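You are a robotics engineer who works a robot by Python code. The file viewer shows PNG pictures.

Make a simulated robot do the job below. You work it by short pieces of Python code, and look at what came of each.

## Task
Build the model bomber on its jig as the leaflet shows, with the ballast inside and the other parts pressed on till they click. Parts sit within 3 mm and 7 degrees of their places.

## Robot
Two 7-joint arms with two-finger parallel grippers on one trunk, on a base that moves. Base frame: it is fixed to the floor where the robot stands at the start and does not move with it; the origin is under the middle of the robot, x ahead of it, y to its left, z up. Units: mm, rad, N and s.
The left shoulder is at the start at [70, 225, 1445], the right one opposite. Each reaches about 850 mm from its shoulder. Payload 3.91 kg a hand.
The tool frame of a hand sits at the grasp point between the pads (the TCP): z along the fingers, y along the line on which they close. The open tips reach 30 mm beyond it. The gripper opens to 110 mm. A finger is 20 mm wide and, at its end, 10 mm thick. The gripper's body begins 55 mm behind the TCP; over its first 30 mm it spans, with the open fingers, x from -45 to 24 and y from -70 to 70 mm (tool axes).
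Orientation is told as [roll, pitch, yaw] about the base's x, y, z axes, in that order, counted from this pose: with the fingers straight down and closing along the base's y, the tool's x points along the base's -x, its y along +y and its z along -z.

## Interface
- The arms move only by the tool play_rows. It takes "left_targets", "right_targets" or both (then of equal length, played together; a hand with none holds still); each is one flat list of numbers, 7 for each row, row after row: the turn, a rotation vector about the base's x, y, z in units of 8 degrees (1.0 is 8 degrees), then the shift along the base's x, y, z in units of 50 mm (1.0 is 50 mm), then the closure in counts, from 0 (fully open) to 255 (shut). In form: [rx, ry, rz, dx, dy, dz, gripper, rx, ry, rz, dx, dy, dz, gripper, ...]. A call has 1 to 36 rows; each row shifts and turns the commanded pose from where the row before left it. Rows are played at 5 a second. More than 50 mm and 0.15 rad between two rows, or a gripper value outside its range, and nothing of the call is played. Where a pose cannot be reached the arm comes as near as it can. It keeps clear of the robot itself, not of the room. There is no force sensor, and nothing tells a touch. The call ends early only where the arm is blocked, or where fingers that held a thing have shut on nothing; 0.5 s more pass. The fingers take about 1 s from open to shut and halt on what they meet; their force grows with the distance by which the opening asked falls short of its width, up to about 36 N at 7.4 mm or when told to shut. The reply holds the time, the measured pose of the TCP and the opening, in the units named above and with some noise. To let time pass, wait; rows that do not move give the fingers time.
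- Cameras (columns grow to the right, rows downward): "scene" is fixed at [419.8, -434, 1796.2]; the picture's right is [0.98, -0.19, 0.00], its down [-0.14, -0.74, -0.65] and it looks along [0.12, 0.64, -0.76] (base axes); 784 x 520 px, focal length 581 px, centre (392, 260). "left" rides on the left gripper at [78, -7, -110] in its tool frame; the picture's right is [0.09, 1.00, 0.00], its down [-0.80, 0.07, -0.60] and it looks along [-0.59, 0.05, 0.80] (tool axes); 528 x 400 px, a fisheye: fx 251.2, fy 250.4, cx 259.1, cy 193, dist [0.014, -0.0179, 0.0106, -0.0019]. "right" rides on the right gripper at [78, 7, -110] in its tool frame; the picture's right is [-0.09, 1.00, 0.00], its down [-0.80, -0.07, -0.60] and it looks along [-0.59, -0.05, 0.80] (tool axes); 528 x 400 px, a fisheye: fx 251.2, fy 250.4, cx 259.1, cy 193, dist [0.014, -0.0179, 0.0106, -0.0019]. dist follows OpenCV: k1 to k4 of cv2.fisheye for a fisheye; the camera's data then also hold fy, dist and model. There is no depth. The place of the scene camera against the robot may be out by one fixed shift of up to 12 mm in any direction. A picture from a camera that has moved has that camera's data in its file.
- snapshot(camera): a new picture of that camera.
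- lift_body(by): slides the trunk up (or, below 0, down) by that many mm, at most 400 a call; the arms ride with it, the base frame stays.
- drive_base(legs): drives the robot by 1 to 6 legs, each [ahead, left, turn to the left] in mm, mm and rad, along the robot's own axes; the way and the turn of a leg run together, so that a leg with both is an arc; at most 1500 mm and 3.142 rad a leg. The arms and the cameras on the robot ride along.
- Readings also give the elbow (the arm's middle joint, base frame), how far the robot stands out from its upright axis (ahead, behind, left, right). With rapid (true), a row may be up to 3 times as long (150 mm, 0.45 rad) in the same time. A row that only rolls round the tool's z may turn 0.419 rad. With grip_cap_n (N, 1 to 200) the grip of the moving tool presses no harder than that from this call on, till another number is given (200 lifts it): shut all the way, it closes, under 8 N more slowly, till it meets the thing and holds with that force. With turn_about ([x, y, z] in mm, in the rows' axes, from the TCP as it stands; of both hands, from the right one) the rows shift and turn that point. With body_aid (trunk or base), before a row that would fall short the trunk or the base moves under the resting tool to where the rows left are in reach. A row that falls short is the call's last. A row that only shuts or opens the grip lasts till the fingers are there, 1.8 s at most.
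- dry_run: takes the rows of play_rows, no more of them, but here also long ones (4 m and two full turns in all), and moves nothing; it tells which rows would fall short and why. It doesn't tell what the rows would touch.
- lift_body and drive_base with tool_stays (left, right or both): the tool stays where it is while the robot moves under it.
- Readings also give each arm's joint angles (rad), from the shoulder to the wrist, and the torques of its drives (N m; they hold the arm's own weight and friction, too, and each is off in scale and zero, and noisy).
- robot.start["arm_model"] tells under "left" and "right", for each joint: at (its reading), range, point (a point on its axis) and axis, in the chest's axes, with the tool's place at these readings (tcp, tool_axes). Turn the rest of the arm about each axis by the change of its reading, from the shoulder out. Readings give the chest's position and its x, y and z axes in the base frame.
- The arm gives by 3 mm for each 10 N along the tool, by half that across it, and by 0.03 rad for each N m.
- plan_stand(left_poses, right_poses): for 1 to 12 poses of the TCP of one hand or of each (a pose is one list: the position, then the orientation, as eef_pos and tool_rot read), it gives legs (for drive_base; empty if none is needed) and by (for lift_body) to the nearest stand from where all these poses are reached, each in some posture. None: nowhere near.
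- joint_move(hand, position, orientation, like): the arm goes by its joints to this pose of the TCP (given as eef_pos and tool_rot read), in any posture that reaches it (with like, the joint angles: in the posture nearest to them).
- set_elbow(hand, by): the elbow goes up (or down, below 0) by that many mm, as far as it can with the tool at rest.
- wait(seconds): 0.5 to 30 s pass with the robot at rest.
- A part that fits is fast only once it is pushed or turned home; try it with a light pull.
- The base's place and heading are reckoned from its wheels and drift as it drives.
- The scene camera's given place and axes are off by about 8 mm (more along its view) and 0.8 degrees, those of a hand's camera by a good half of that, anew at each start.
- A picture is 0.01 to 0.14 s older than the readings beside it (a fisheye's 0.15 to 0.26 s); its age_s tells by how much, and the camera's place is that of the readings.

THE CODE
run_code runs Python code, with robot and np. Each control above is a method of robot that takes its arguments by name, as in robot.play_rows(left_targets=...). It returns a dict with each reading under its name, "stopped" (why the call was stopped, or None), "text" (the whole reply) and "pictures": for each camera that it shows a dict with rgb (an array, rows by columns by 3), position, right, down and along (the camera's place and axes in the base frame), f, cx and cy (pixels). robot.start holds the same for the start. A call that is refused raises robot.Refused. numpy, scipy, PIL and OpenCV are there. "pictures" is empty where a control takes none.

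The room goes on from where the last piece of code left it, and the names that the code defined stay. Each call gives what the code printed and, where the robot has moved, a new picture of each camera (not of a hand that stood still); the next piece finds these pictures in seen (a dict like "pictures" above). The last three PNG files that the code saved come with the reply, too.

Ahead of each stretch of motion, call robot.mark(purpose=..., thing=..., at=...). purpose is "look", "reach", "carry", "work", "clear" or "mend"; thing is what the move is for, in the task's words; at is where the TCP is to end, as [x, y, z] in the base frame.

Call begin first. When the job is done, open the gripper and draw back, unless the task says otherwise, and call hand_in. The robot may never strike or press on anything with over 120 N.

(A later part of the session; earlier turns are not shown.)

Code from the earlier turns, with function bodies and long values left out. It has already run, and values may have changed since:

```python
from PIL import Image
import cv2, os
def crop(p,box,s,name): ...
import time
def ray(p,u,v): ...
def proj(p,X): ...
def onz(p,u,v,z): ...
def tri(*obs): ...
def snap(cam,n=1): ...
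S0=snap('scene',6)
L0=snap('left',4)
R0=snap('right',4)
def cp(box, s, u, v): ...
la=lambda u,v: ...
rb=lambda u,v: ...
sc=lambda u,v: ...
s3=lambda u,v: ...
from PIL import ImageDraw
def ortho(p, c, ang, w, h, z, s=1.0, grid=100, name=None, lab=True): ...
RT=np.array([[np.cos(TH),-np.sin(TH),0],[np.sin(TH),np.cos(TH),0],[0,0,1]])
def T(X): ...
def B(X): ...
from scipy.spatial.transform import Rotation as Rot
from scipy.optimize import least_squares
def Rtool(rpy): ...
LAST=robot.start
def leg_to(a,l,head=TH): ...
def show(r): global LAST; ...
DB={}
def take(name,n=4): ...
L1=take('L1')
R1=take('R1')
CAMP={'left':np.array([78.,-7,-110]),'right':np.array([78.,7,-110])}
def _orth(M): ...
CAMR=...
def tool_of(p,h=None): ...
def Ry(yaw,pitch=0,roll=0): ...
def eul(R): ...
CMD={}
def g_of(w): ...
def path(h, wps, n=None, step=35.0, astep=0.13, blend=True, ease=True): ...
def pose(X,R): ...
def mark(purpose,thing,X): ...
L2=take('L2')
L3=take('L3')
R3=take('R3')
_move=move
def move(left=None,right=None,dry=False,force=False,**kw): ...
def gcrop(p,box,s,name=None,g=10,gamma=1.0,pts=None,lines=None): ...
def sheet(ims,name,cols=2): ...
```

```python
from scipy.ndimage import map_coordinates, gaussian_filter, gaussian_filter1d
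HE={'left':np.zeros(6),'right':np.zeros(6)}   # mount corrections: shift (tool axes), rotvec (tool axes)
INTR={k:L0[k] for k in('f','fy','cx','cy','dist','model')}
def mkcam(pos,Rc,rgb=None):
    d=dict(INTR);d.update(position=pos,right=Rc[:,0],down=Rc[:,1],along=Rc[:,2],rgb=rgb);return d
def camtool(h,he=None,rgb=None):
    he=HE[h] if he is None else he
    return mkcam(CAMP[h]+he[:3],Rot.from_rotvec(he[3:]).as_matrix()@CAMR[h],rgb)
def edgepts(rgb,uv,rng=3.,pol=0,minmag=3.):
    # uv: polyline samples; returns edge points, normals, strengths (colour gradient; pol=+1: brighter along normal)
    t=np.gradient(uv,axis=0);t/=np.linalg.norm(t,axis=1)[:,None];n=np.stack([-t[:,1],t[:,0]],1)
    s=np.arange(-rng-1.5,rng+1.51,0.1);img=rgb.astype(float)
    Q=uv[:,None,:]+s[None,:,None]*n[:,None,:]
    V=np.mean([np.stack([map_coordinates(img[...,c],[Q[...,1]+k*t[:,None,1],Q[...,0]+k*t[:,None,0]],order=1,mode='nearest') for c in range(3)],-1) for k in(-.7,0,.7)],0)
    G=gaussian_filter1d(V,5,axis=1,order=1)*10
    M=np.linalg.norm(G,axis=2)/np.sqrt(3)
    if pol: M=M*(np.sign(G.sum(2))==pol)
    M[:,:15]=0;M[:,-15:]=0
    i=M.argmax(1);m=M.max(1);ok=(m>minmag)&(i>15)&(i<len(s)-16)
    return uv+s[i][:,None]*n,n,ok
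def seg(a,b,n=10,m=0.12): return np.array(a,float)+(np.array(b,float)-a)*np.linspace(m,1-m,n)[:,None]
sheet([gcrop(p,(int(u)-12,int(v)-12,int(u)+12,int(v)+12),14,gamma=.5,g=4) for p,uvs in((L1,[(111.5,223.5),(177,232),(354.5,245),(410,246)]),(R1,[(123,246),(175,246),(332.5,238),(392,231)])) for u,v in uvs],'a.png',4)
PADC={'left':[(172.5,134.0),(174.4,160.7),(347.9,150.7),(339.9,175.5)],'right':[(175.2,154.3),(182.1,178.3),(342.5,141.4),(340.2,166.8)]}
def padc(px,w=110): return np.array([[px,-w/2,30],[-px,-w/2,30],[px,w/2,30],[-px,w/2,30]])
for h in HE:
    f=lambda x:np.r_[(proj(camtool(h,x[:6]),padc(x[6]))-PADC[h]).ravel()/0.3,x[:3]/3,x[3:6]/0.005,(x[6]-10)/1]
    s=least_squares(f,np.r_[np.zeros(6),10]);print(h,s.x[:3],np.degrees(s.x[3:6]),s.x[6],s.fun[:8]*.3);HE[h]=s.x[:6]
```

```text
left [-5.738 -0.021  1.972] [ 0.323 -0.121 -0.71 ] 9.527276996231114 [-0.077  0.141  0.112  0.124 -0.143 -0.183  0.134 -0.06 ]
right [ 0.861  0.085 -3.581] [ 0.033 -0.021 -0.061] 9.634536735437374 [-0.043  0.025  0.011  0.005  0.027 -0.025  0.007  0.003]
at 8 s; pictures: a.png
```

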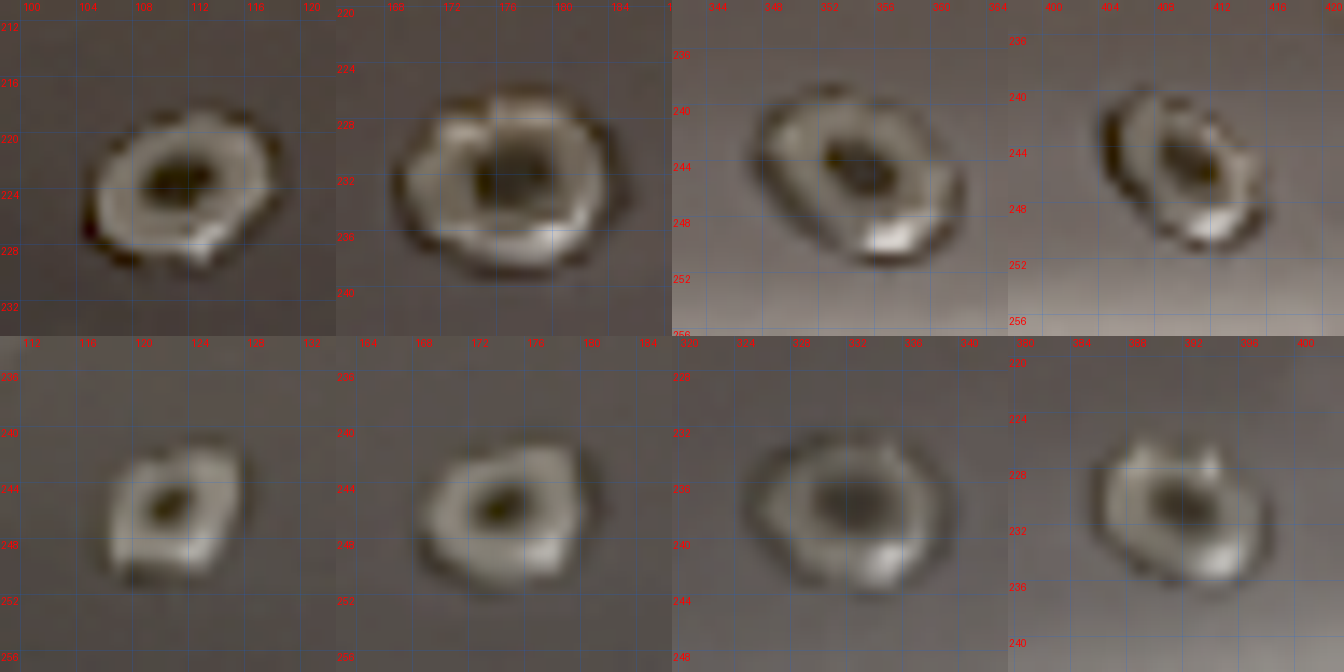

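```python
SCR={'left':[(111.2,223.6),(177.3,232.2),(355.0,244.5),(410.3,245.1)],'right':[(122.6,245.6),(174.6,245.8),(332.5,237.6),(392.1,230.8)]}
PN={}  # per picture pose correction
def tool(n,pn=None):
    p=DB[n]
    if 'tool' not in p: p['tool']=tool_of(p)
    X,R=p['tool'];pn=PN.get(n,np.zeros(6)) if pn is None else pn
    return X+pn[:3],Rot.from_rotvec(pn[3:]).as_matrix()@R
def cam(n,he=None,pn=None):
    p=DB[n];h=p['hand'];X,R=tool(n,pn);he=HE[h] if he is None else he
    return mkcam(X+R@(CAMP[h]+he[:3]),R@Rot.from_rotvec(he[3:]).as_matrix()@CAMR[h],p['rgb'])
BODY={'left':[(84,197),(104,197),(260,216),(422,227),(445,270),(471,320),(471,355),(400,385),(390,400),(120,400),(36,345),(36,310),(62,245)],
      'right':[(104,224),(260,220),(418,208),(437,248),(457,320),(455,345),(385,380),(380,400),(135,400),(135,385),(68,345),(68,320),(88,255)]}
def mask(n):
    p=DB[n];h=p['hand'];m=np.zeros((400,528),np.uint8);cv2.circle(m,(261,197),280,1,-1);m[:3]=0;m[-3:]=0;m[:,:3]=0;m[:,-3:]=0
    cv2.fillPoly(m,[np.int32(BODY[h])],0);c=camtool(h);w=p['w']/2
    for s in(-1,1):
        V=np.array([[x,s*y,z] for x in(-12,12) for y,z in((w-2,32),(w+11,32),(w+20,0),(w+22,-55),(w-2,-55))])
        cv2.fillConvexPoly(m,cv2.convexHull(np.int32(proj(c,V))),0)
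    for bx in p.get('held',[]):
        V=np.array([[x,y,z] for x in np.linspace(*bx[0],30) for y in np.linspace(*bx[1],10) for z in bx[2]])
        cv2.fillConvexPoly(m,cv2.convexHull(np.int32(proj(c,V))),0)
    return m
def patch(c,X,r,res,img=None):
    g=np.arange(-r,r+1)*res;A,Bq=np.meshgrid(g,g)
    uv=proj(c,np.stack([X[0]-Bq,X[1]-A,np.full_like(A,X[2],dtype=float)],-1)).astype(np.float32)
    return cv2.remap(c['rgb'] if img is None else img,uv[...,0],uv[...,1],cv2.INTER_CUBIC if img is None else cv2.INTER_NEAREST)
def match(ca,cb,ma,mb,X,search=8,rmm=None):
    da=np.linalg.norm(X-ca['position'])/251;db=np.linalg.norm(X-cb['position'])/251;d=max(da,db);res=d/2
    r=12 if rmm is None else int(rmm/res);sr=max(3,int(search/res))
    if patch(ca,X,r,res,ma).min()==0 or patch(cb,X,r+2,res,mb).min()==0: return None
    A=patch(ca,X,r+4,res).astype(np.float32);Bq=patch(cb,X,r+sr,res).astype(np.float32)
    A=cv2.GaussianBlur(A,(0,0),np.sqrt(.5+.5*(d*d-da*da)/res**2))[4:-4,4:-4];Bq=cv2.GaussianBlur(Bq,(0,0),np.sqrt(.5+.5*(d*d-db*db)/res**2))
    C=cv2.matchTemplate(Bq,A,cv2.TM_CCOEFF_NORMED);j,i=np.unravel_index(C.argmax(),C.shape)
    if min(i,j)==0 or max(i,j)==2*sr: return None
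    W=C[j-1:j+2,i-1:i+2].astype(float);g=np.array([W[1,2]-W[1,0],W[2,1]-W[0,1]])/2
    H=np.array([[W[1,2]+W[1,0]-2*W[1,1],(W[2,2]+W[0,0]-W[0,2]-W[2,0])/4],[0,W[2,1]+W[0,1]-2*W[1,1]]]);H[1,0]=H[0,1]
    ev=np.linalg.eigvalsh(-H)
    if ev[0]<0.004 or ev[0]<0.15*ev[1]: return None
    o=np.array([i,j])-sr-np.linalg.solve(H,g)
    return proj(cb,X+[-o[1]*res,-o[0]*res,0]),C[j,i]
def tracks(names,z0=770,thr=0.92,nmax=60,zs=None,search=10,tol=2.5):
    C={n:cam(n) for n in names};M={n:mask(n) for n in names};out=[]
    for a in names:
        g=cv2.GaussianBlur(cv2.cvtColor(DB[a]['rgb'],cv2.COLOR_RGB2GRAY),(0,0),.8)
        F=cv2.goodFeaturesToTrack(g,nmax*3,0.01,7,mask=cv2.erode(M[a],np.ones((11,11),np.uint8)),blockSize=5)
        for u,v in F[:,0]:
            best=None
            for z in (zs or [z0]):
                o,d=ray(C[a],u,v)
                if d[2]>-0.4: break
                X=onz(C[a],u,v,z)
                if X[0]<465 or X[0]>1075: break
                for it in range(3):
                    obs=[(a,float(u),float(v))];scs=[]
                    for b in names:
                        if b==a: continue
                        db_=X-C[b]['position']
                        if db_[2]/np.linalg.norm(db_)>-0.4: continue
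                        m=match(C[a],C[b],M[a],M[b],X,search if it==0 else search/2)
                        if m and m[1]>(thr-0.06 if it==0 else thr): obs.append((b,*m[0]));scs.append(m[1])
                    if len(obs)<2: break
                    ds=np.array([ray(C[n],x,y)[1] for n,x,y in obs])
                    if np.arccos(min(1,(ds@ds.T).min()))>0.08:
                        Y,e=tri(*[(C[n],x,y) for n,x,y in obs])
                        if not 740<Y[2]<960: obs=[];break
                        X=onz(C[a],u,v,Y[2])
                if len(obs)>=2 and (best is None or sum(scs)>best[2]): best=(X,obs,sum(scs))
            if best: out.append([best[0],best[1]])
    return out
from scipy.sparse import lil_matrix
GG=np.array([9.6,16,-65,50,28.])
def ba(TR,free_he=True,sp=0.5,sr=0.001,verbose=True):
    global GG
    names=sorted({o[0] for t in TR for o in t[1]});ix={n:i for i,n in enumerate(names)}
    O={n:[] for n in names}
    for k,t in enumerate(TR):
        for n,u,v in t[1]: O[n].append((k,u,v))
    O={n:np.array(v) for n,v in O.items()};N=len(names);o0=17+6*N
    sc6=np.array([1,1,1,.005,.005,.005]);he0=np.r_[HE['left']/sc6,HE['right']/sc6]
    x0=np.r_[he0,GG,np.concatenate([PN.get(n,np.zeros(6))/sc6 for n in names]),np.concatenate([t[0] for t in TR])]
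    def f(x,raw=False):
        he={'left':x[:6]*sc6,'right':x[6:12]*sc6};g=x[12:17];Pt=x[o0:].reshape(-1,3);r=[]
        for n in names:
            i=ix[n];o=O[n];r.append((proj(cam(n,he[DB[n]['hand']],x[17+6*i:23+6*i]*sc6),Pt[o[:,0].astype(int)])-o[:,1:]))
        if raw: return r
        r=np.concatenate(r)/0.35;e=np.sum(r*r,1,keepdims=True)+1e-12;r=[(r*np.sqrt(np.log1p(e)/e)).ravel()*0.7]
        S=np.array([[g[1],y,g[2]] for y in(-g[3],-g[4],g[4],g[3])])
        for h in he:
            c=camtool(h,he[h]);r+=[(proj(c,padc(g[0]))-PADC[h]).ravel()/0.2,(proj(c,S)-SCR[h]).ravel()/0.2,he[h][:3]/3,he[h][3:]/0.006]
        r.append((x[:12]-he0)*(0 if free_he else 1000))
        r.append((x[17:o0].reshape(-1,6)*sc6/[sp,sp,sp,sr,sr,sr]).ravel())
        return np.concatenate(r)
    m=len(f(x0));J=lil_matrix((m,len(x0)),dtype=int);k=0
    for n in names:
        for o in O[n]:
            J[k:k+2,:12]=1;J[k:k+2,17+6*ix[n]:23+6*ix[n]]=1;J[k:k+2,o0+3*int(o[0]):o0+3*int(o[0])+3]=1;k+=2
    J[k:m-6*N,:17]=1
    for i in range(6*N): J[m-6*N+i,17+i]=1
    from scipy.optimize._numdiff import approx_derivative,group_columns
    import scipy.sparse as sps,scipy.sparse.linalg as spl
    J=J.tocsr();gr=group_columns(J);x=x0;lam=1e-3;c0=np.sum(f(x)**2)
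    for it in range(40):
        Jm=approx_derivative(f,x,method='2-point',abs_step=1e-4,sparsity=(J,gr));r=f(x);H=(Jm.T@Jm).tocsc()
        for _ in range(8):
            dx=spl.spsolve(H+lam*sps.identity(len(x),format='csc'),-Jm.T@r);c1=np.sum(f(x+dx)**2)
            if c1<c0: break
            lam*=10
        if c1>=c0: break
        x=x+dx;lam=max(lam/10,1e-5);dn=c0-c1;c0=c1
        if dn<1e-3: break
    HE['left']=x[:6]*sc6;HE['right']=x[6:12]*sc6;GG=x[12:17]
    for n in names: PN[n]=x[17+6*ix[n]:23+6*ix[n]]*sc6
    for t,X in zip(TR,x[o0:].reshape(-1,3)): t[0]=X
    rr=f(x,True);err=np.zeros(len(TR))
    for n,e in zip(names,rr):
        e=np.linalg.norm(e,axis=1);np.maximum.at(err,O[n][:,0].astype(int),e)
        if verbose: print(n,len(e),'med %.2f'%np.median(e),PN[n][:3].round(2),np.degrees(PN[n][3:]).round(3))
    if verbose:
        for h in HE: print(h,HE[h][:3],np.degrees(HE[h][3:]))
        print('GG',GG,'grip res',np.abs(f(x)[k:k+16]).max()*.2,np.abs(f(x)[k+22:k+38]).max()*.2)
    return err
t=time.time()
N1=['L1','L2','L3','R1','R2','R3']
TR1=tracks(N1);print(len(TR1),time.time()-t)
e=ba(TR1);print(time.time()-t)
```

```text
278 4.850895404815674
L1 142 med 0.08 [ 0.01 -0.22 -0.32] [-0.009  0.005 -0.016]
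L2 163 med 0.10 [ 0.04 -0.21  0.14] [-0.009  0.009  0.012]
L3 95 med 0.08 [-0.34  0.65  0.61] [ 0.021 -0.021 -0.013]
R1 157 med 0.08 [ 0.09 -0.21  0.13] [-0.019  0.013  0.042]
R2 151 med 0.07 [ 0.55 -0.18 -0.24] [-0.026 -0.031 -0.079]
R3 30 med 0.12 [-0.35  0.17 -0.32] [-0.019  0.013  0.025]
left [-6.136 -0.545  2.018] [ 0.211 -0.007 -0.869]
right [ 1.717  0.382 -3.288] [ 0.151 -0.33  -0.041]
GG [  9.577  23.3   -62.781  44.966  24.643] grip res 0.16899457192420186 0.18783764114581913
5.256625652313232
at 8 s; pictures: none, as the robot has not moved
```

```python
TR1=tracks(N1,search=6);e=ba(TR1,verbose=False);TR1=[t for t,x in zip(TR1,e) if x<0.8];e=ba(TR1)
def top(n,c,w,h,z,s=3,g=10,name=None,pts=None,lines=None,gamma=1.,labels=None):
    # plan view, up=+a, left=+l ; absolute labels
    C=cam(n) if isinstance(n,str) else n;W,H=int(w*s),int(h*s)
    A,Bq=np.meshgrid((np.arange(W)-W/2)/s,(np.arange(H)-H/2)/s)
    uv=proj(C,np.stack([c[0]-Bq,c[1]-A,np.full_like(A,z)],-1)).astype(np.float32)
    im=Image.fromarray(cv2.remap((255*(C['rgb']/255.)**gamma).astype(np.uint8),uv[...,0],uv[...,1],cv2.INTER_CUBIC));d=ImageDraw.Draw(im,'RGBA')
    f=lambda a,l:(W/2-(l-c[1])*s,H/2-(a-c[0])*s)
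    def f3(X):
        X=np.array(X,float);o=C['position'];Y=o+(X-o)*(z-o[2])/(X[2]-o[2]);return f(Y[0],Y[1])
    if g:
        for l in np.arange(np.ceil((c[1]-w/2)/g)*g,c[1]+w/2,g):
            x=f(0,l)[0];d.line([(x,0),(x,H)],fill=(0,80,255,45));d.text((x+2,1),'%g'%l,fill=(255,0,0,255))
        for a in np.arange(np.ceil((c[0]-h/2)/g)*g,c[0]+h/2,g):
            y=f(a,0)[1];d.line([(0,y),(W,y)],fill=(0,80,255,45));d.text((1,y+1),'%g'%a,fill=(255,0,0,255))
    if pts is not None:
        for X in pts:
            x,y=f3(X);d.ellipse([x-2,y-2,x+2,y+2],fill=(255,0,0,255));d.text((x+3,y),'%.1f'%X[2],fill=(0,0,255,255))
    for L in lines or []:
        col=(255,0,0,200)
        if isinstance(L,tuple): L,col=L
        d.line([f3(X) for X in L],fill=col,width=1)
    if name: im.save(name)
    return im
def wide(t,amin=0.25):
    ds=np.array([(t[0]-cam(o[0])['position']) for o in t[1]]);ds/=np.linalg.norm(ds,axis=1)[:,None]
    return np.arccos(min(1,(ds@ds.T).min()))>amin
def thin(Ps,d=6):
    o=[]
    for X in Ps:
        if all(np.linalg.norm(X-Y)>d for Y in o): o.append(X)
    return o
Ps=thin([t[0] for t in sorted(TR1,key=lambda t:-len(t[1])) if wide(t)])
top('L1',(660,-60),700,330,770,2.2,50,'a.png',pts=Ps)
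top('R3',(580,-470),380,260,780,4,20,'b.png',pts=Ps)
```

```text
L1 123 med 0.08 [ 0.01 -0.21 -0.28] [-0.01   0.005 -0.013]
L2 136 med 0.09 [ 0.   -0.2   0.17] [-0.006  0.005  0.008]
L3 70 med 0.09 [-0.33  0.64  0.56] [ 0.016 -0.016 -0.01 ]
R1 147 med 0.06 [ 0.07 -0.14  0.08] [-0.02   0.012  0.033]
R2 149 med 0.06 [ 0.55 -0.17 -0.23] [-0.023 -0.026 -0.083]
R3 19 med 0.12 [-0.29  0.08 -0.29] [-0.016  0.012  0.033]
left [-6.172 -0.528  1.993] [ 0.216  0.009 -0.867]
right [ 1.667  0.368 -3.312] [ 0.145 -0.311 -0.041]
GG [  9.576  23.338 -62.849  44.909  24.612] grip res 0.1684494075097973 0.18254021437419965
at 8 s; pictures: a.png, b.png
```

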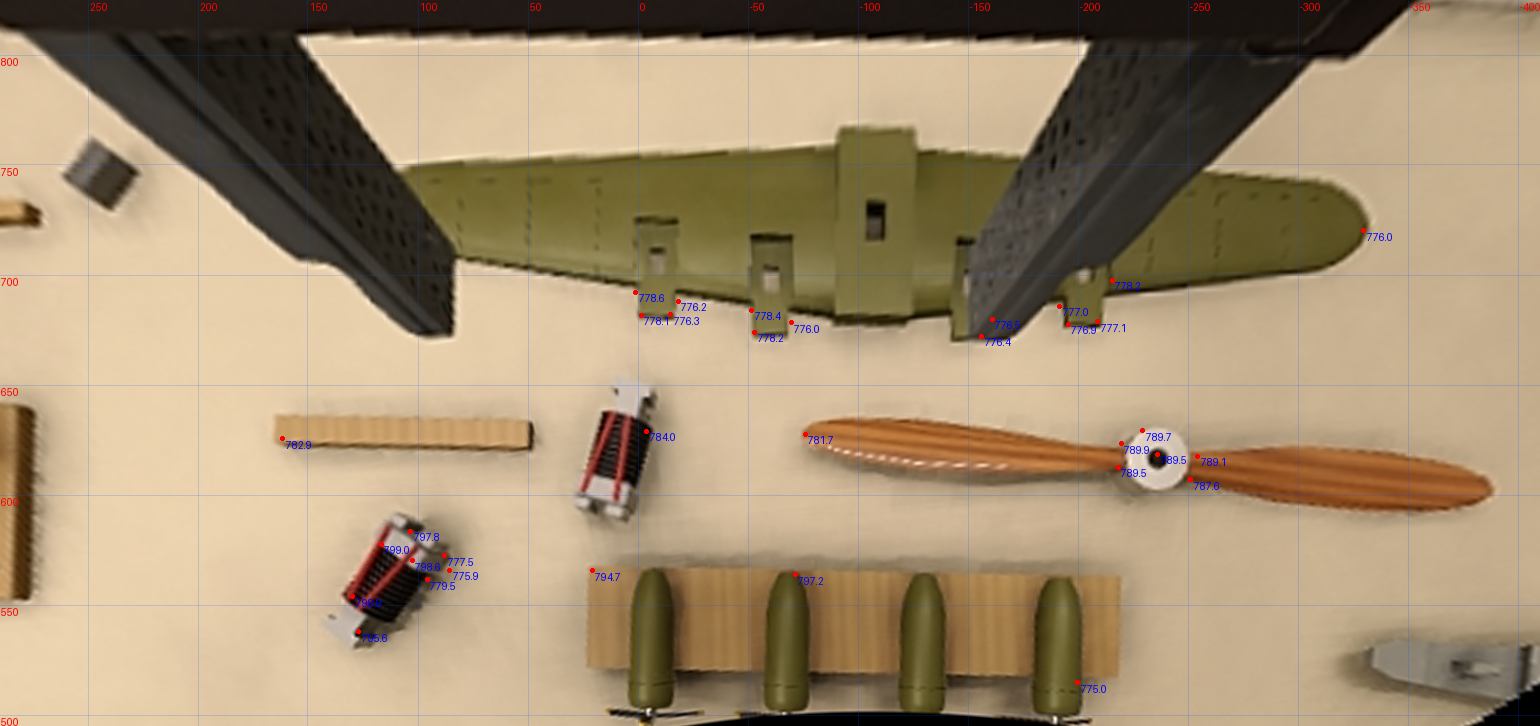

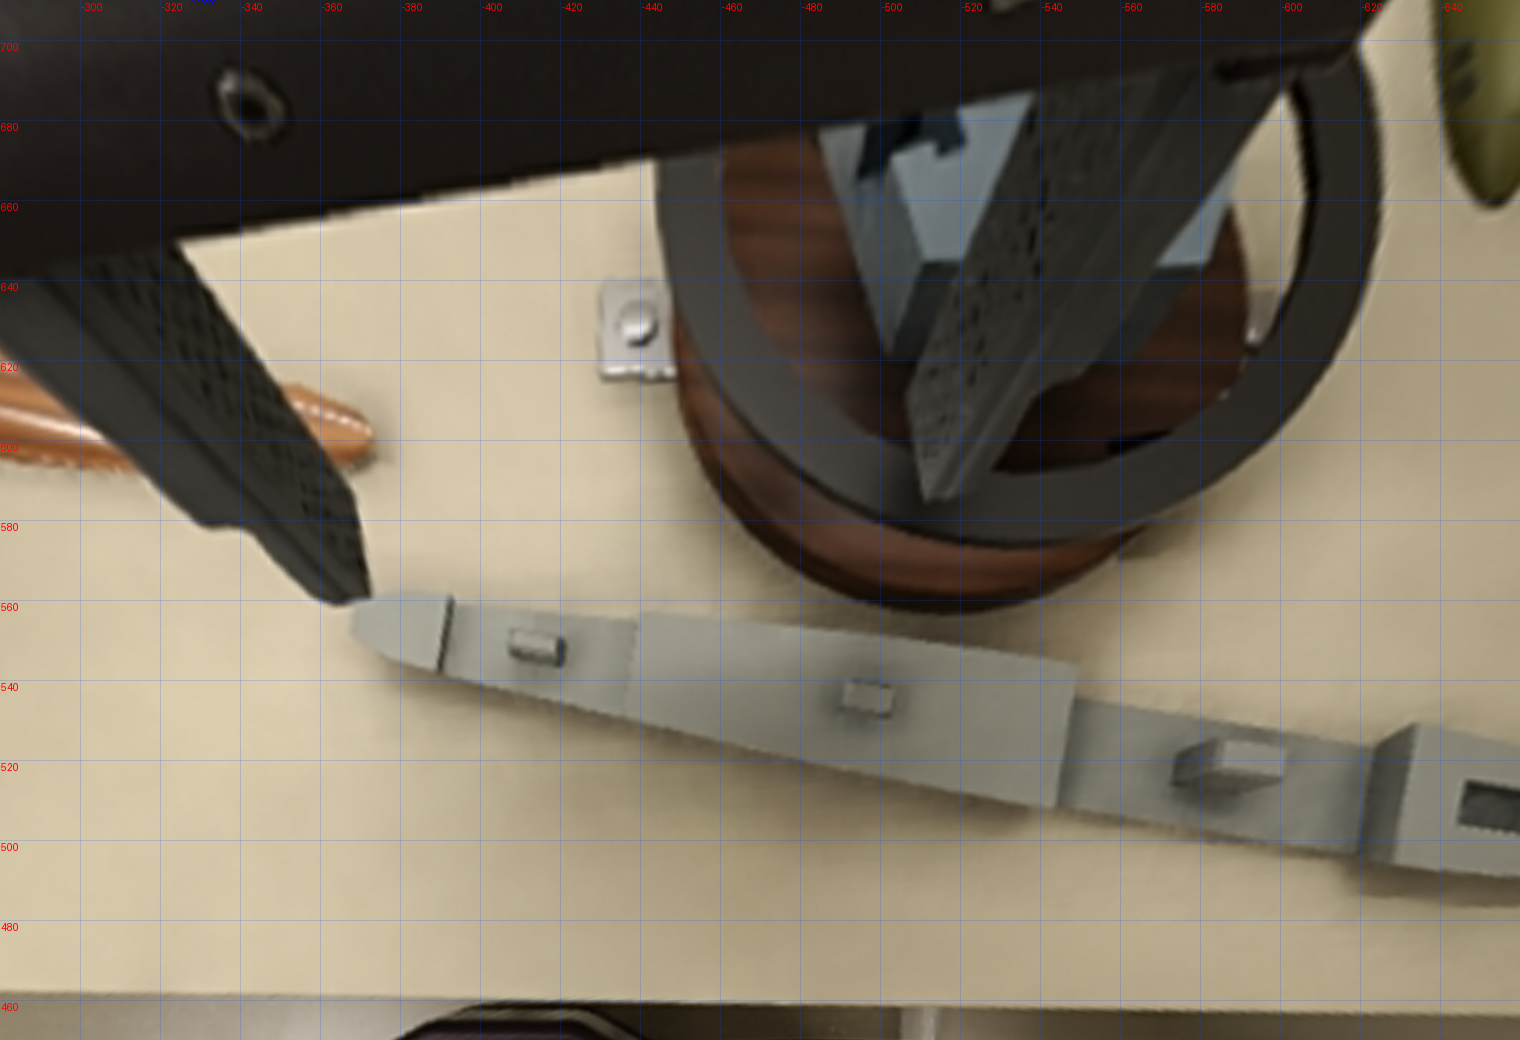

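```python
R3b=take('R3b')
sheet([top(n,(570,-510),460,240,790,1.6,50) for n in('R1','R2','R3','R3b')],'a.png')
S3=snap('scene',3)
sheet([gcrop(S0,(380,160,760,520),2,g=0),gcrop(S3,(380,160,760,520),2,g=0)],'b.png')
```

```text
at 8 s; pictures: a.png, b.png
```

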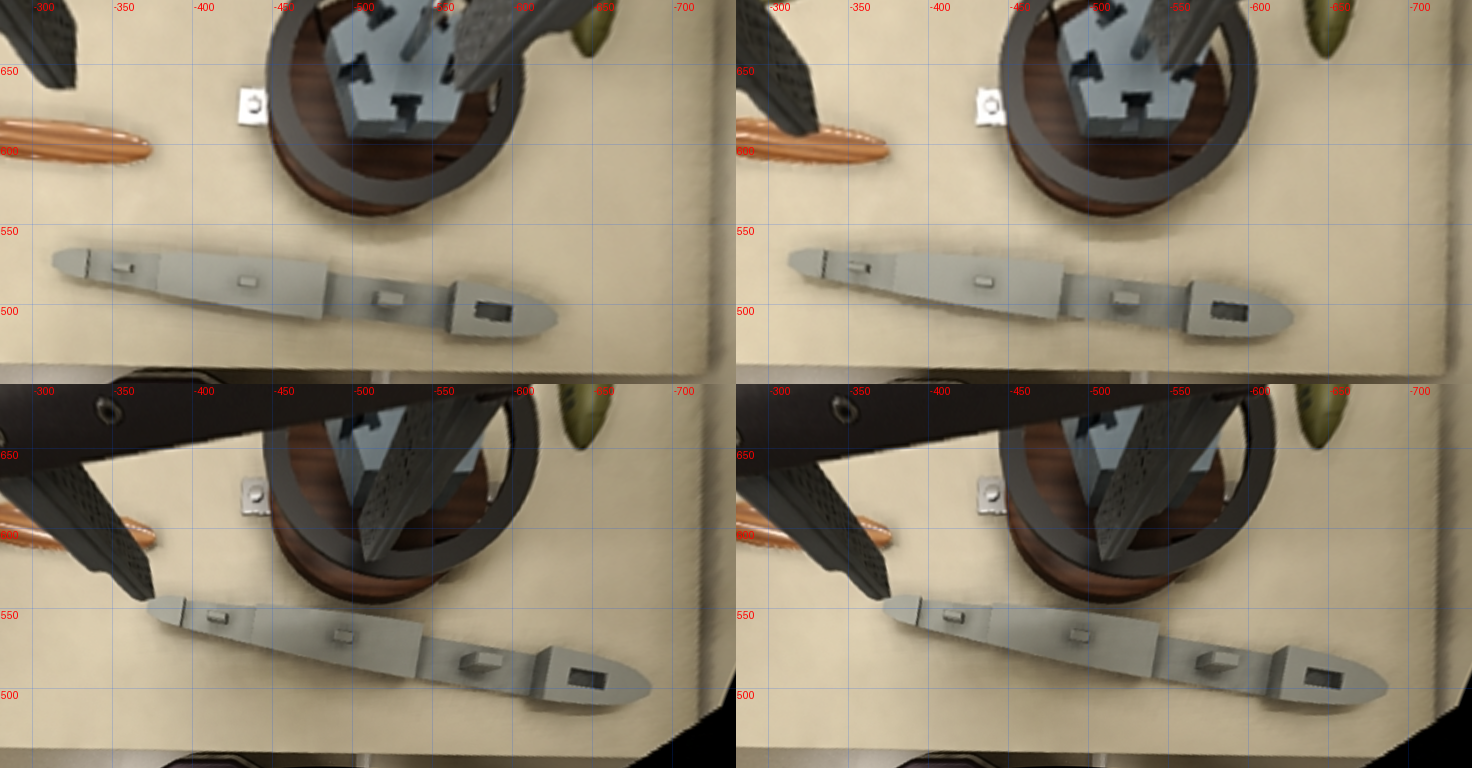

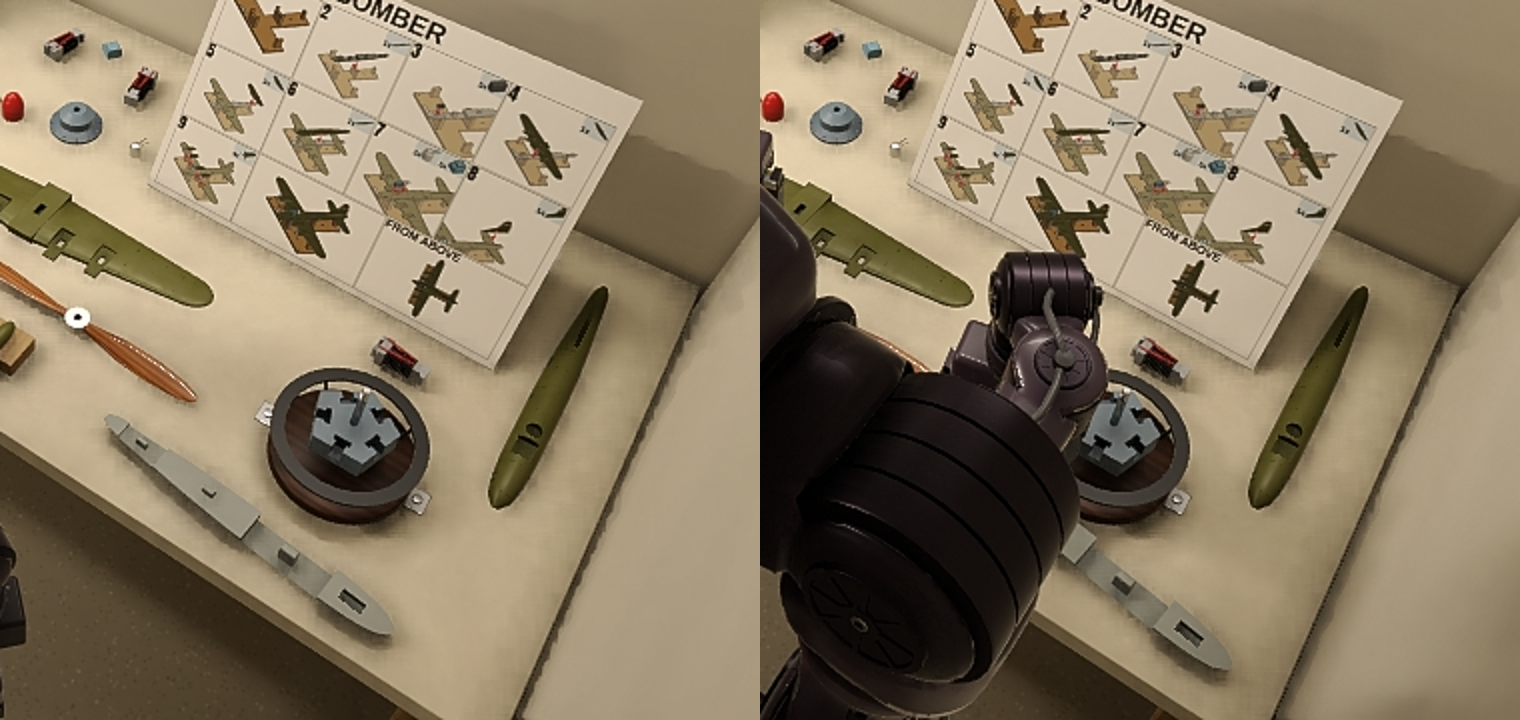

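```python
mark('reach','lower fuselage half (right hand) and wing (left hand)',[516,-580,846])
move(left=[([715.5,-104.5,848],Ry(88.8),g_of(100))],right=[([517,-468,846],Ry(10),g_of(30)),([516,-580,846],Ry(81),g_of(26))])
L4=take('L4');R4=take('R4')
```

```text
12 rows: every row is in reach
left t=11.0 cmd [ 715.5 -104.5  848. ] [ 0.   0.  88.8] | read [ 715.1 -103.7  848.9] w 102.0
   q [0.454, -0.079, -0.143, 1.101, 0.644, -1.557, 1.075] tau [14.36, -2.37, -0.42, 8.57, -0.14, -0.03, -0.16] elb [ 366.  -90. 1065.] trunk 120.0
right t=11.0 cmd [ 516. -580.  846.] [ 0.  0. 81.] | read [ 516.  -577.7  845.5] w 26.0
   q [-0.096, -0.188, 0.515, 1.815, -1.042, -1.7, -0.925] tau [4.72, 1.3, -0.8, 9.18, 0.2, 0.0, 0.08] elb [ 201. -468. 1029.] trunk 120.0
EXTRA ["left joints allow a turn about the tool's z of: [6.283, -1.396]", "right joints allow a turn about the tool's z of: [5.585, 0.0]"]
at 11 s; pictures: scene, right, left
```

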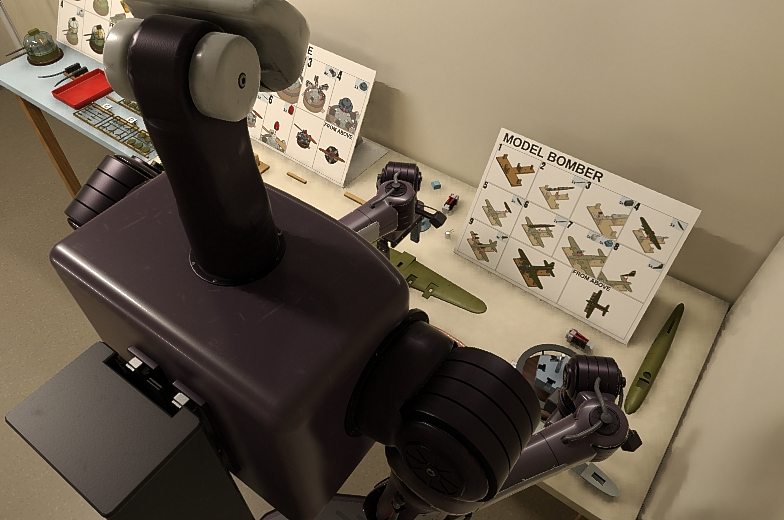

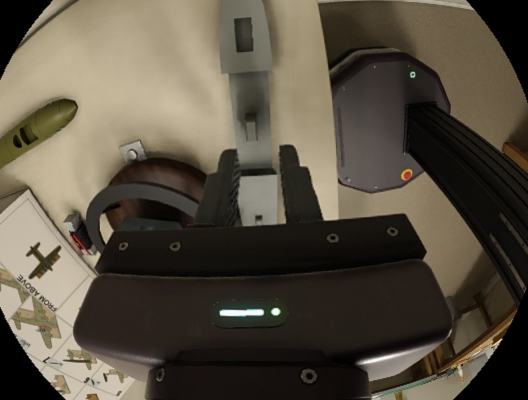

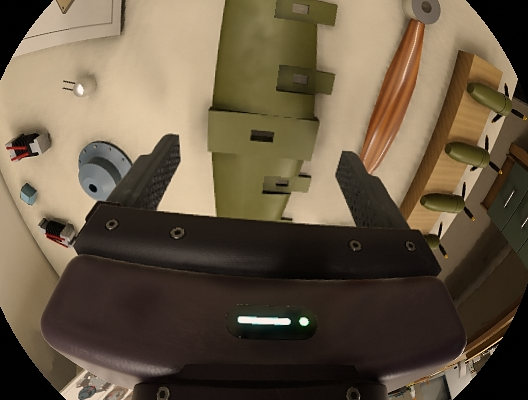

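```python
N1=['L1','L2','L3','L4','R1','R2','R3','R4']
def clean(TR):
    out=[]
    for t in TR:
        X=t[0]
        if X[0]<565 and X[1]<-290:   # the hull moved between views 2 and 3
            early=t[1][0][0][1] in'12';t[1]=[o for o in t[1] if (o[0][1] in'12')==early]
        if len(t[1])>1: out.append(t)
    return out
TR1=clean(tracks(N1,zs=[778,795,820],search=6));e=ba(TR1,verbose=False);TR1=[t for t,x in zip(TR1,e) if x<0.8];e=ba(TR1)
for n in('L4','R4'): X,R=tool(n);print(n,X,eul(R))
gcrop(L4,(190,0,350,210),7,'a.png',gamma=.8)
sheet([gcrop(R4,(200,0,310,230),6,gamma=.8),gcrop(R3,(15,50,165,130),6)],'b.png')
```

```text
L1 160 med 0.08 [ 0.04 -0.02 -0.17] [ 0.003  0.002 -0.015]
L2 186 med 0.10 [ 0.13 -0.04  0.26] [0.002 0.    0.01 ]
L3 114 med 0.10 [-0.21  0.94  0.57] [ 0.021 -0.023 -0.004]
L4 27 med 0.13 [-0.28 -0.81 -0.02] [-0.002 -0.002  0.021]
R1 201 med 0.09 [ 0.14 -0.08  0.05] [-0.015  0.019  0.034]
R2 210 med 0.09 [ 0.63  0.03 -0.38] [-0.023 -0.025 -0.086]
R3 70 med 0.17 [ 0.06  0.17 -0.4 ] [-0.036  0.009  0.054]
R4 13 med 0.10 [-0.51 -0.18  0.11] [-0.005  0.002 -0.011]
left [-6.116 -0.714  2.064] [ 0.166 -0.025 -0.921]
right [ 1.793  0.502 -3.267] [ 0.18  -0.353 -0.021]
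GG [  9.578  22.888 -62.363  45.353  24.858] grip res 0.1871090416293555 0.18543633669932547
L4 [ 716.342 -105.216  848.96 ] [ 0.034 -0.053 88.922]
R4 [ 516.497 -578.535  846.222] [-0.013 -0.149 81.447]
at 11 s; pictures: a.png, b.png
```

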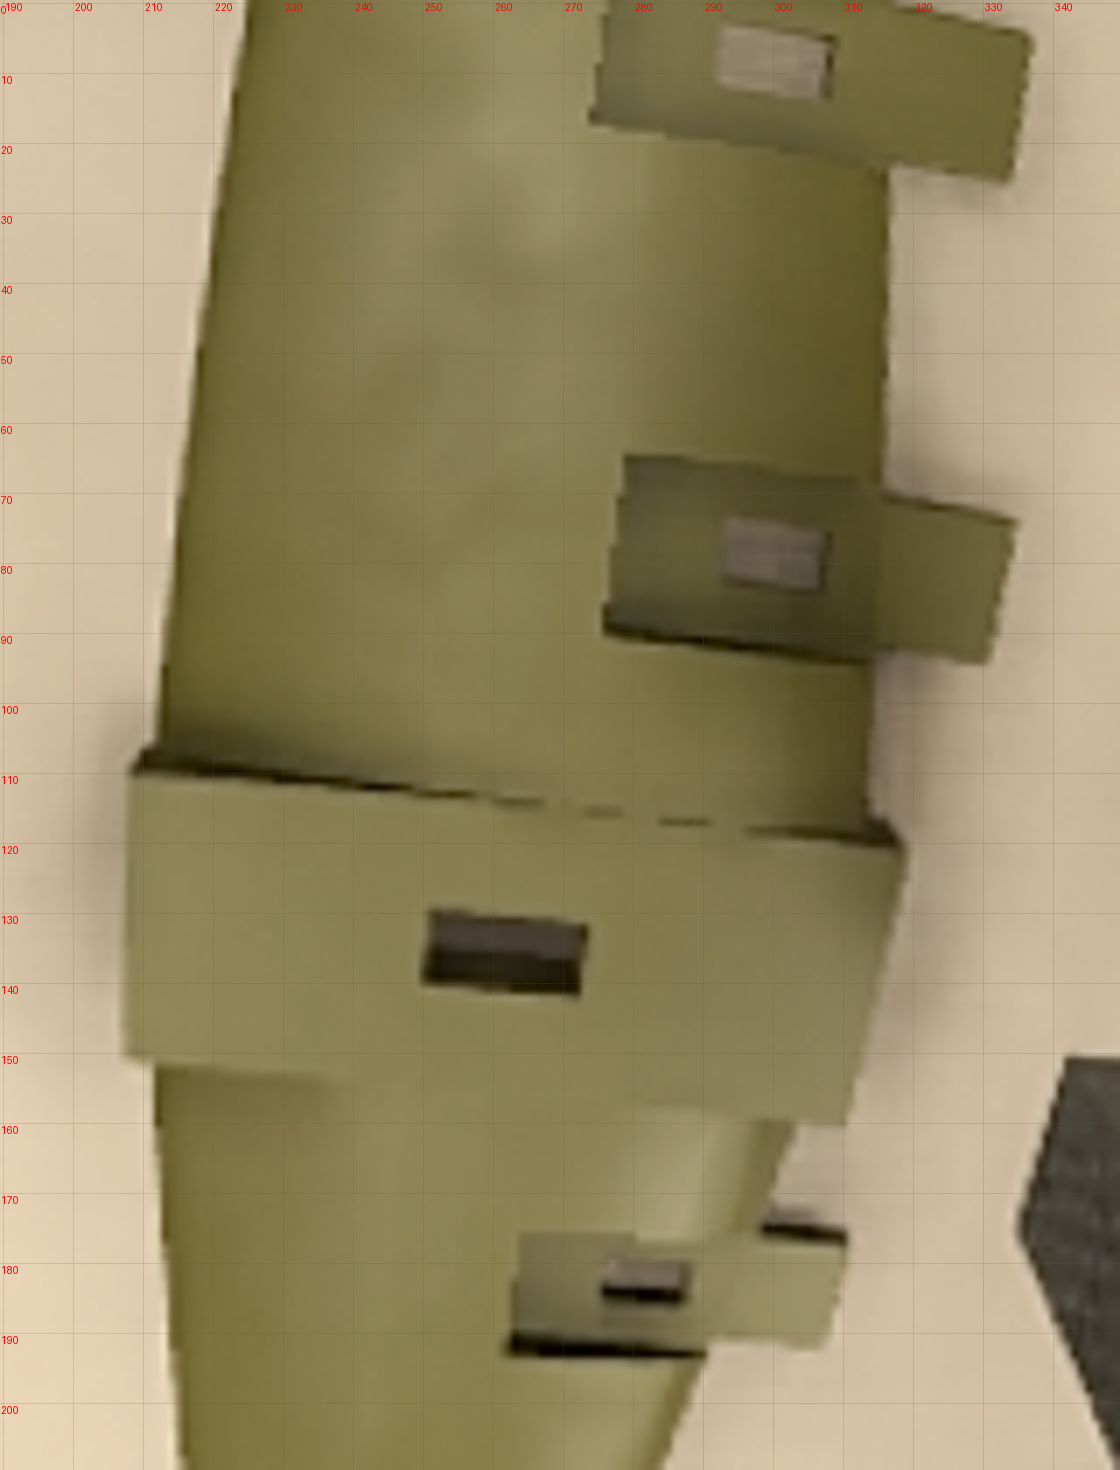

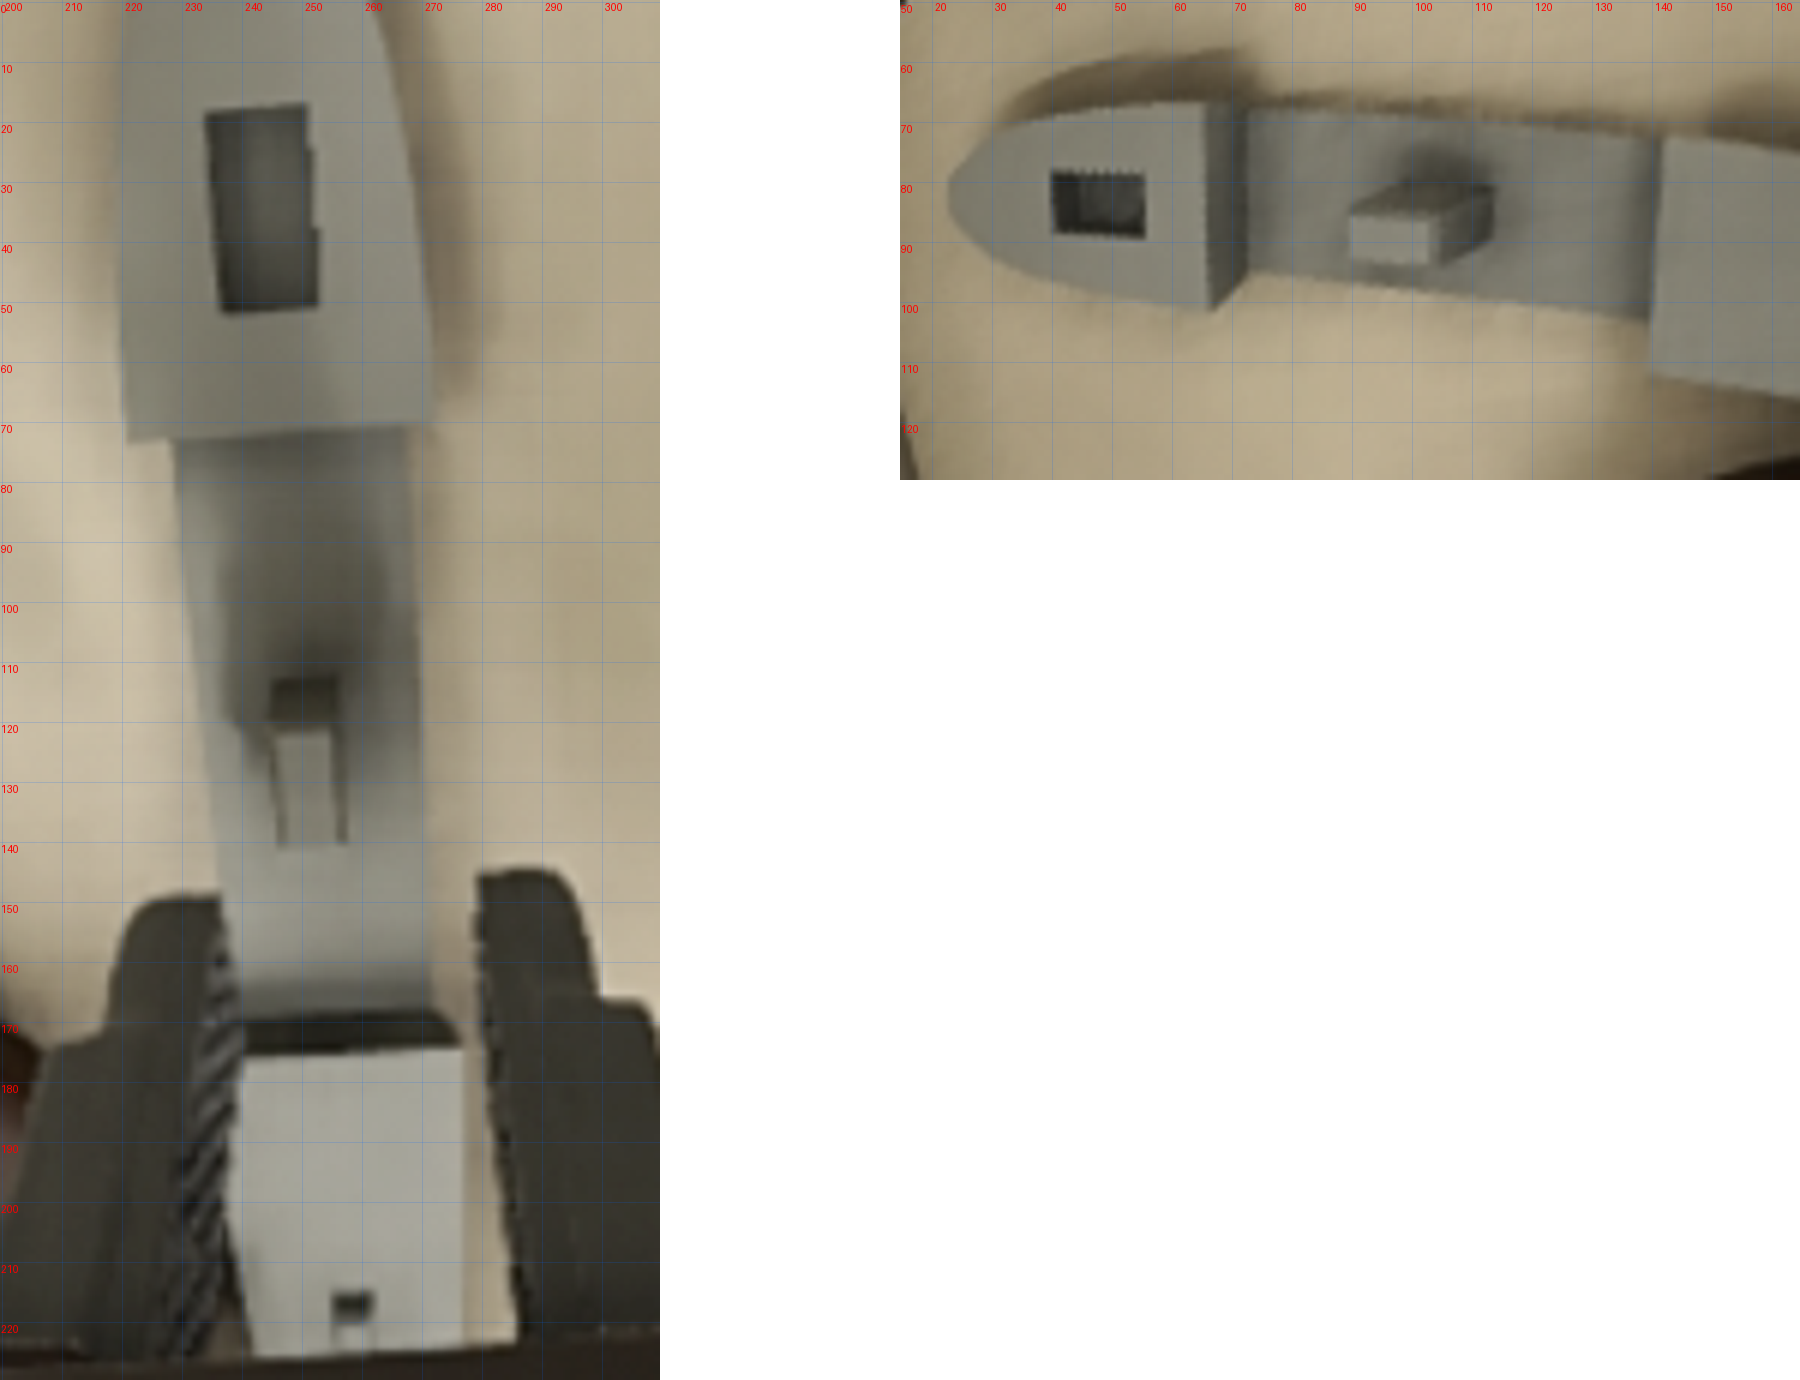

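```python
AM=robot.start['arm_model']
def fk(h,q,jac=False):
    m=AM[h];R=np.eye(3);t=np.zeros(3);ax=[];pt=[]
    for i in range(7):
        a=np.array(m['axis'][i]);a=a/np.linalg.norm(a);p=np.array(m['point'][i]);ax.append(R@a);pt.append(R@p+t)
        Ri=Rot.from_rotvec(a*(q[i]-m['at'][i])).as_matrix();t=R@(p-Ri@p)+t;R=R@Ri
    X=R@np.array(m['tcp'])+t;Rt=R@_orth(np.array(m['tool_axes']).T)
    if jac: return X,Rt,np.array([np.r_[np.cross(a,X-p),a] for a,p in zip(ax,pt)]).T,pt
    return X,Rt
def fkw(h,rd):
    X,R=fk(h,rd[h+'_joint angles']);x,y,hd=rd['robot x, y, heading']
    Rb=Rot.from_euler('z',hd).as_matrix()@Rot.from_euler('y',0.003).as_matrix()
    return T(Rb@(X+[5,0,0])+[x,y,1444-rd['trunk travel left (down, up)'][1]]),RT.T@Rb@R
for n in N1:
    h=DB[n]['hand'];rd=DB[n]['read'];Xf,Rf=fkw(h,rd);X,R=tool(n);X0,R0_=DB[n]['tool']
    print(n,'BA-FK',(X-Xf).round(2),(eul(R)-eul(Rf)).round(2),'cam-FK',(X0-Xf).round(2),'read-FK',(T(rd[h+'_eef_pos'])-Xf).round(1))
def rect(nm,x0,x1,y0,y1,z):
    return {nm+'f':((x0,y0,z),(x0,y1,z)),nm+'b':((x1,y0,z),(x1,y1,z)),nm+'r':((x0,y0,z),(x1,y0,z)),nm+'l':((x0,y1,z),(x1,y1,z))}
def PR(q): return np.array([q['X'],q['Y'],q['Z']]),Rot.from_euler('xyz',[q['roll'],q['pitch'],q['yaw']],degrees=True).as_matrix()
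def W_(q,V):
    X,R=PR(q);return np.asarray(V,float)@R.T+X
def C_(n): return cam(n) if isinstance(n,str) else n
def fit(model,q,free,views,rngs=(3,2,1.5,1.2),prior={},verbose=True,pts=[]):
    # views: list of (camera, 'edge names'); pts: (camera, fn(q)->model point, u, v)
    q=dict(q);q0=dict(q);free=free.split();views=[(C_(n),e.split(),n if isinstance(n,str) else '?') for n,e in views]
    pts=[(C_(n),fn,u,v) for n,fn,u,v in pts]
    for rng in rngs:
        M=model(q);obs=[]
        for c,es,nm in views:
            for e in es:
                pol={'+':1,'-':-1}.get(e[-1],0);e=e.rstrip('+-');e,_,rg=e.partition(':');t0,t1=[float(v) for v in rg.split(',')] if rg else (0,1)
                a,b=np.array(M[e],float);L=np.linalg.norm(np.diff(proj(c,W_(q,[a,b])),axis=0));m=min(.3,1.8/L)
                ts=np.linspace(max(t0,m),min(t1,1-m),int(np.clip(L*(t1-t0)/1.5,3,24)))
                uv=proj(c,W_(q,a+(b-a)*ts[:,None]));E,nn,ok=edgepts(c['rgb'],uv,rng,pol,minmag=1.5)
                ok&=(uv[:,1]>2)&(uv[:,0]>2)&(uv[:,0]<c['rgb'].shape[1]-3)
                if ok.any(): obs.append((c,e,ts[ok],E[ok],nn[ok],nm))
        def f(x,raw=False):
            qq=dict(q);qq.update(zip(free,x));M=model(qq);r=[]
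            for c,e,ts,E,nn,nm in obs:
                a,b=np.array(M[e],float);d=np.sum((proj(c,W_(qq,a+(b-a)*ts[:,None]))-E)*nn,1)
                r.append(d if raw else d/0.3/max(1,np.sqrt(len(d)/5)))
            if raw: return r
            for c,fn,u,v in pts: r.append((proj(c,W_(qq,fn(qq)))-[u,v])/0.4)
            r.append([(qq[k]-q0[k])/prior.get(k,20.) for k in free]);return np.concatenate(r)
        s=least_squares(f,[q[k] for k in free],loss='soft_l1');q.update(zip(free,s.x))
    if verbose:
        sd=np.sqrt(np.diag(np.linalg.pinv(s.jac.T@s.jac)))
        print(' '.join('%s=%.2f(%.2f)'%(k,q[k],d) for k,d in zip(free,sd)))
        rr=f(s.x,True)
        if rr: print('  rms %.2f'%np.sqrt(np.mean(np.concatenate(rr)**2)),'off:',[(o[5],o[1],round(float(np.median(r)),2)) for o,r in zip(obs,rr) if abs(np.median(r))>0.35])
        if pts: print('  pts',np.array([proj(c,W_(q,fn(q)))-[u,v] for c,fn,u,v in pts]).round(1).tolist())
    return q
def wire(model,q,c,only=None,col=(255,0,0,170)):
    c=C_(c);return [(proj(c,W_(q,seg(a,b,8,0))),col) for k,(a,b) in model(q).items() if only is None or k in only]
def m_wing(q):
    M=rect('B',q['b0'],q['b1'],-q['bw']/2,q['bw']/2,0);M.update(rect('H',-q['hl']/2,q['hl']/2,-q['hw']/2,q['hw']/2,0))
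    M.update(rect('G',-q['hl']/2,q['hl']/2,-q['hw']/2,q['hw']/2,-q['t']));M.update(rect('C',q['b0'],q['b1'],-q['bw']/2,q['bw']/2,-q['t']))
    for i,(x,y) in enumerate([(q['x2'],-q['y2']),(q['x1'],-q['y1']),(q['x1'],q['y1']),(q['x2'],q['y2'])]):
        M.update(rect('E%d'%i,x-q['el']/2,x+q['el']/2,y-q['ew']/2,y+q['ew']/2,q['ez']))
        M.update(rect('F%d'%i,x-q['el']/2,x+q['el']/2,y-q['ew']/2,y+q['ew']/2,-q['t']))
        M.update(rect('T%d'%i,x-q['tf'],x+q['tb'],y-q['tw']/2,y+q['tw']/2,q['ez']))
    return M
QW=dict(X=715.5,Y=-104.5,Z=783,roll=0,pitch=0,yaw=-1.2,b0=-40,b1=40,bw=34,hl=17,hw=9,t=10,x1=-26,y1=46,x2=-19,y2=96,el=11,ew=7,ez=-6,tf=23,tb=17,tw=14)
# corner picks first
cs=[('L4',lambda q:(q['b1'],-q['bw']/2,0),208.2,110.3),('L4',lambda q:(q['b0'],-q['bw']/2,0),319.3,120.7),('L4',lambda q:(q['b0'],q['bw']/2,0),310.2,160.4),('L4',lambda q:(q['b1'],q['bw']/2,0),207.0,151.0)]
QW=fit(m_wing,QW,'X Y yaw bw',[],rngs=(1,),pts=cs)
sheet([gcrop(L4,(190,0,350,210),4,gamma=.8,g=0,lines=wire(m_wing,QW,'L4')),gcrop(L2,(120,75,290,175),4.5,gamma=.8,g=0,lines=wire(m_wing,QW,'L2')),gcrop(L3,(60,105,300,225),3.2,gamma=.8,g=0,lines=wire(m_wing,QW,'L3')),gcrop(L1,(125,120,295,205),4.5,gamma=.8,g=0,lines=wire(m_wing,QW,'L1'))],'a.png')
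```

```text
L1 BA-FK [ 2.56  2.82 -1.27] [-0.04  0.3  -0.05] cam-FK [ 2.52  2.84 -1.1 ] read-FK [3.  1.2 0.5]
L2 BA-FK [ 1.51  2.51 -1.06] [ 0.03  0.21 -0.17] cam-FK [ 1.37  2.55 -1.31] read-FK [ 2.5  2.3 -1.7]
L3 BA-FK [ 1.56  2.91 -1.27] [ 0.07  0.19 -0.08] cam-FK [ 1.77  1.97 -1.84] read-FK [ 2.1  3.3 -0.6]
L4 BA-FK [ 2.82  1.22 -1.61] [ 0.12 -0.01  0.02] cam-FK [ 3.09  2.03 -1.59] read-FK [ 1.6  2.7 -1.7]
R1 BA-FK [ 1.4   2.06 -1.03] [-0.09  0.25 -0.13] cam-FK [ 1.26  2.14 -1.07] read-FK [ 3.3  3.1 -1.9]
R2 BA-FK [ 1.23  1.56 -1.25] [-0.04  0.17 -0.11] cam-FK [ 0.6   1.53 -0.86] read-FK [ 1.8  2.5 -0.6]
R3 BA-FK [ 0.65  1.02 -1.06] [ 0.03  0.22 -0.16] cam-FK [ 0.58  0.85 -0.65] read-FK [0.4 2.5 0. ]
R4 BA-FK [ 1.09  1.55 -0.07] [ 0.14  0.01 -0.18] cam-FK [ 1.6   1.73 -0.18] read-FK [ 0.6  2.3 -0.8]
X=714.88(0.61) Y=-102.40(0.21) yaw=-0.83(0.27) bw=33.83(0.40)
  pts [[0.7, -0.1], [-1.3, 0.1], [-0.9, -0.3], [1.6, 0.2]]
at 11 s; pictures: a.png
```

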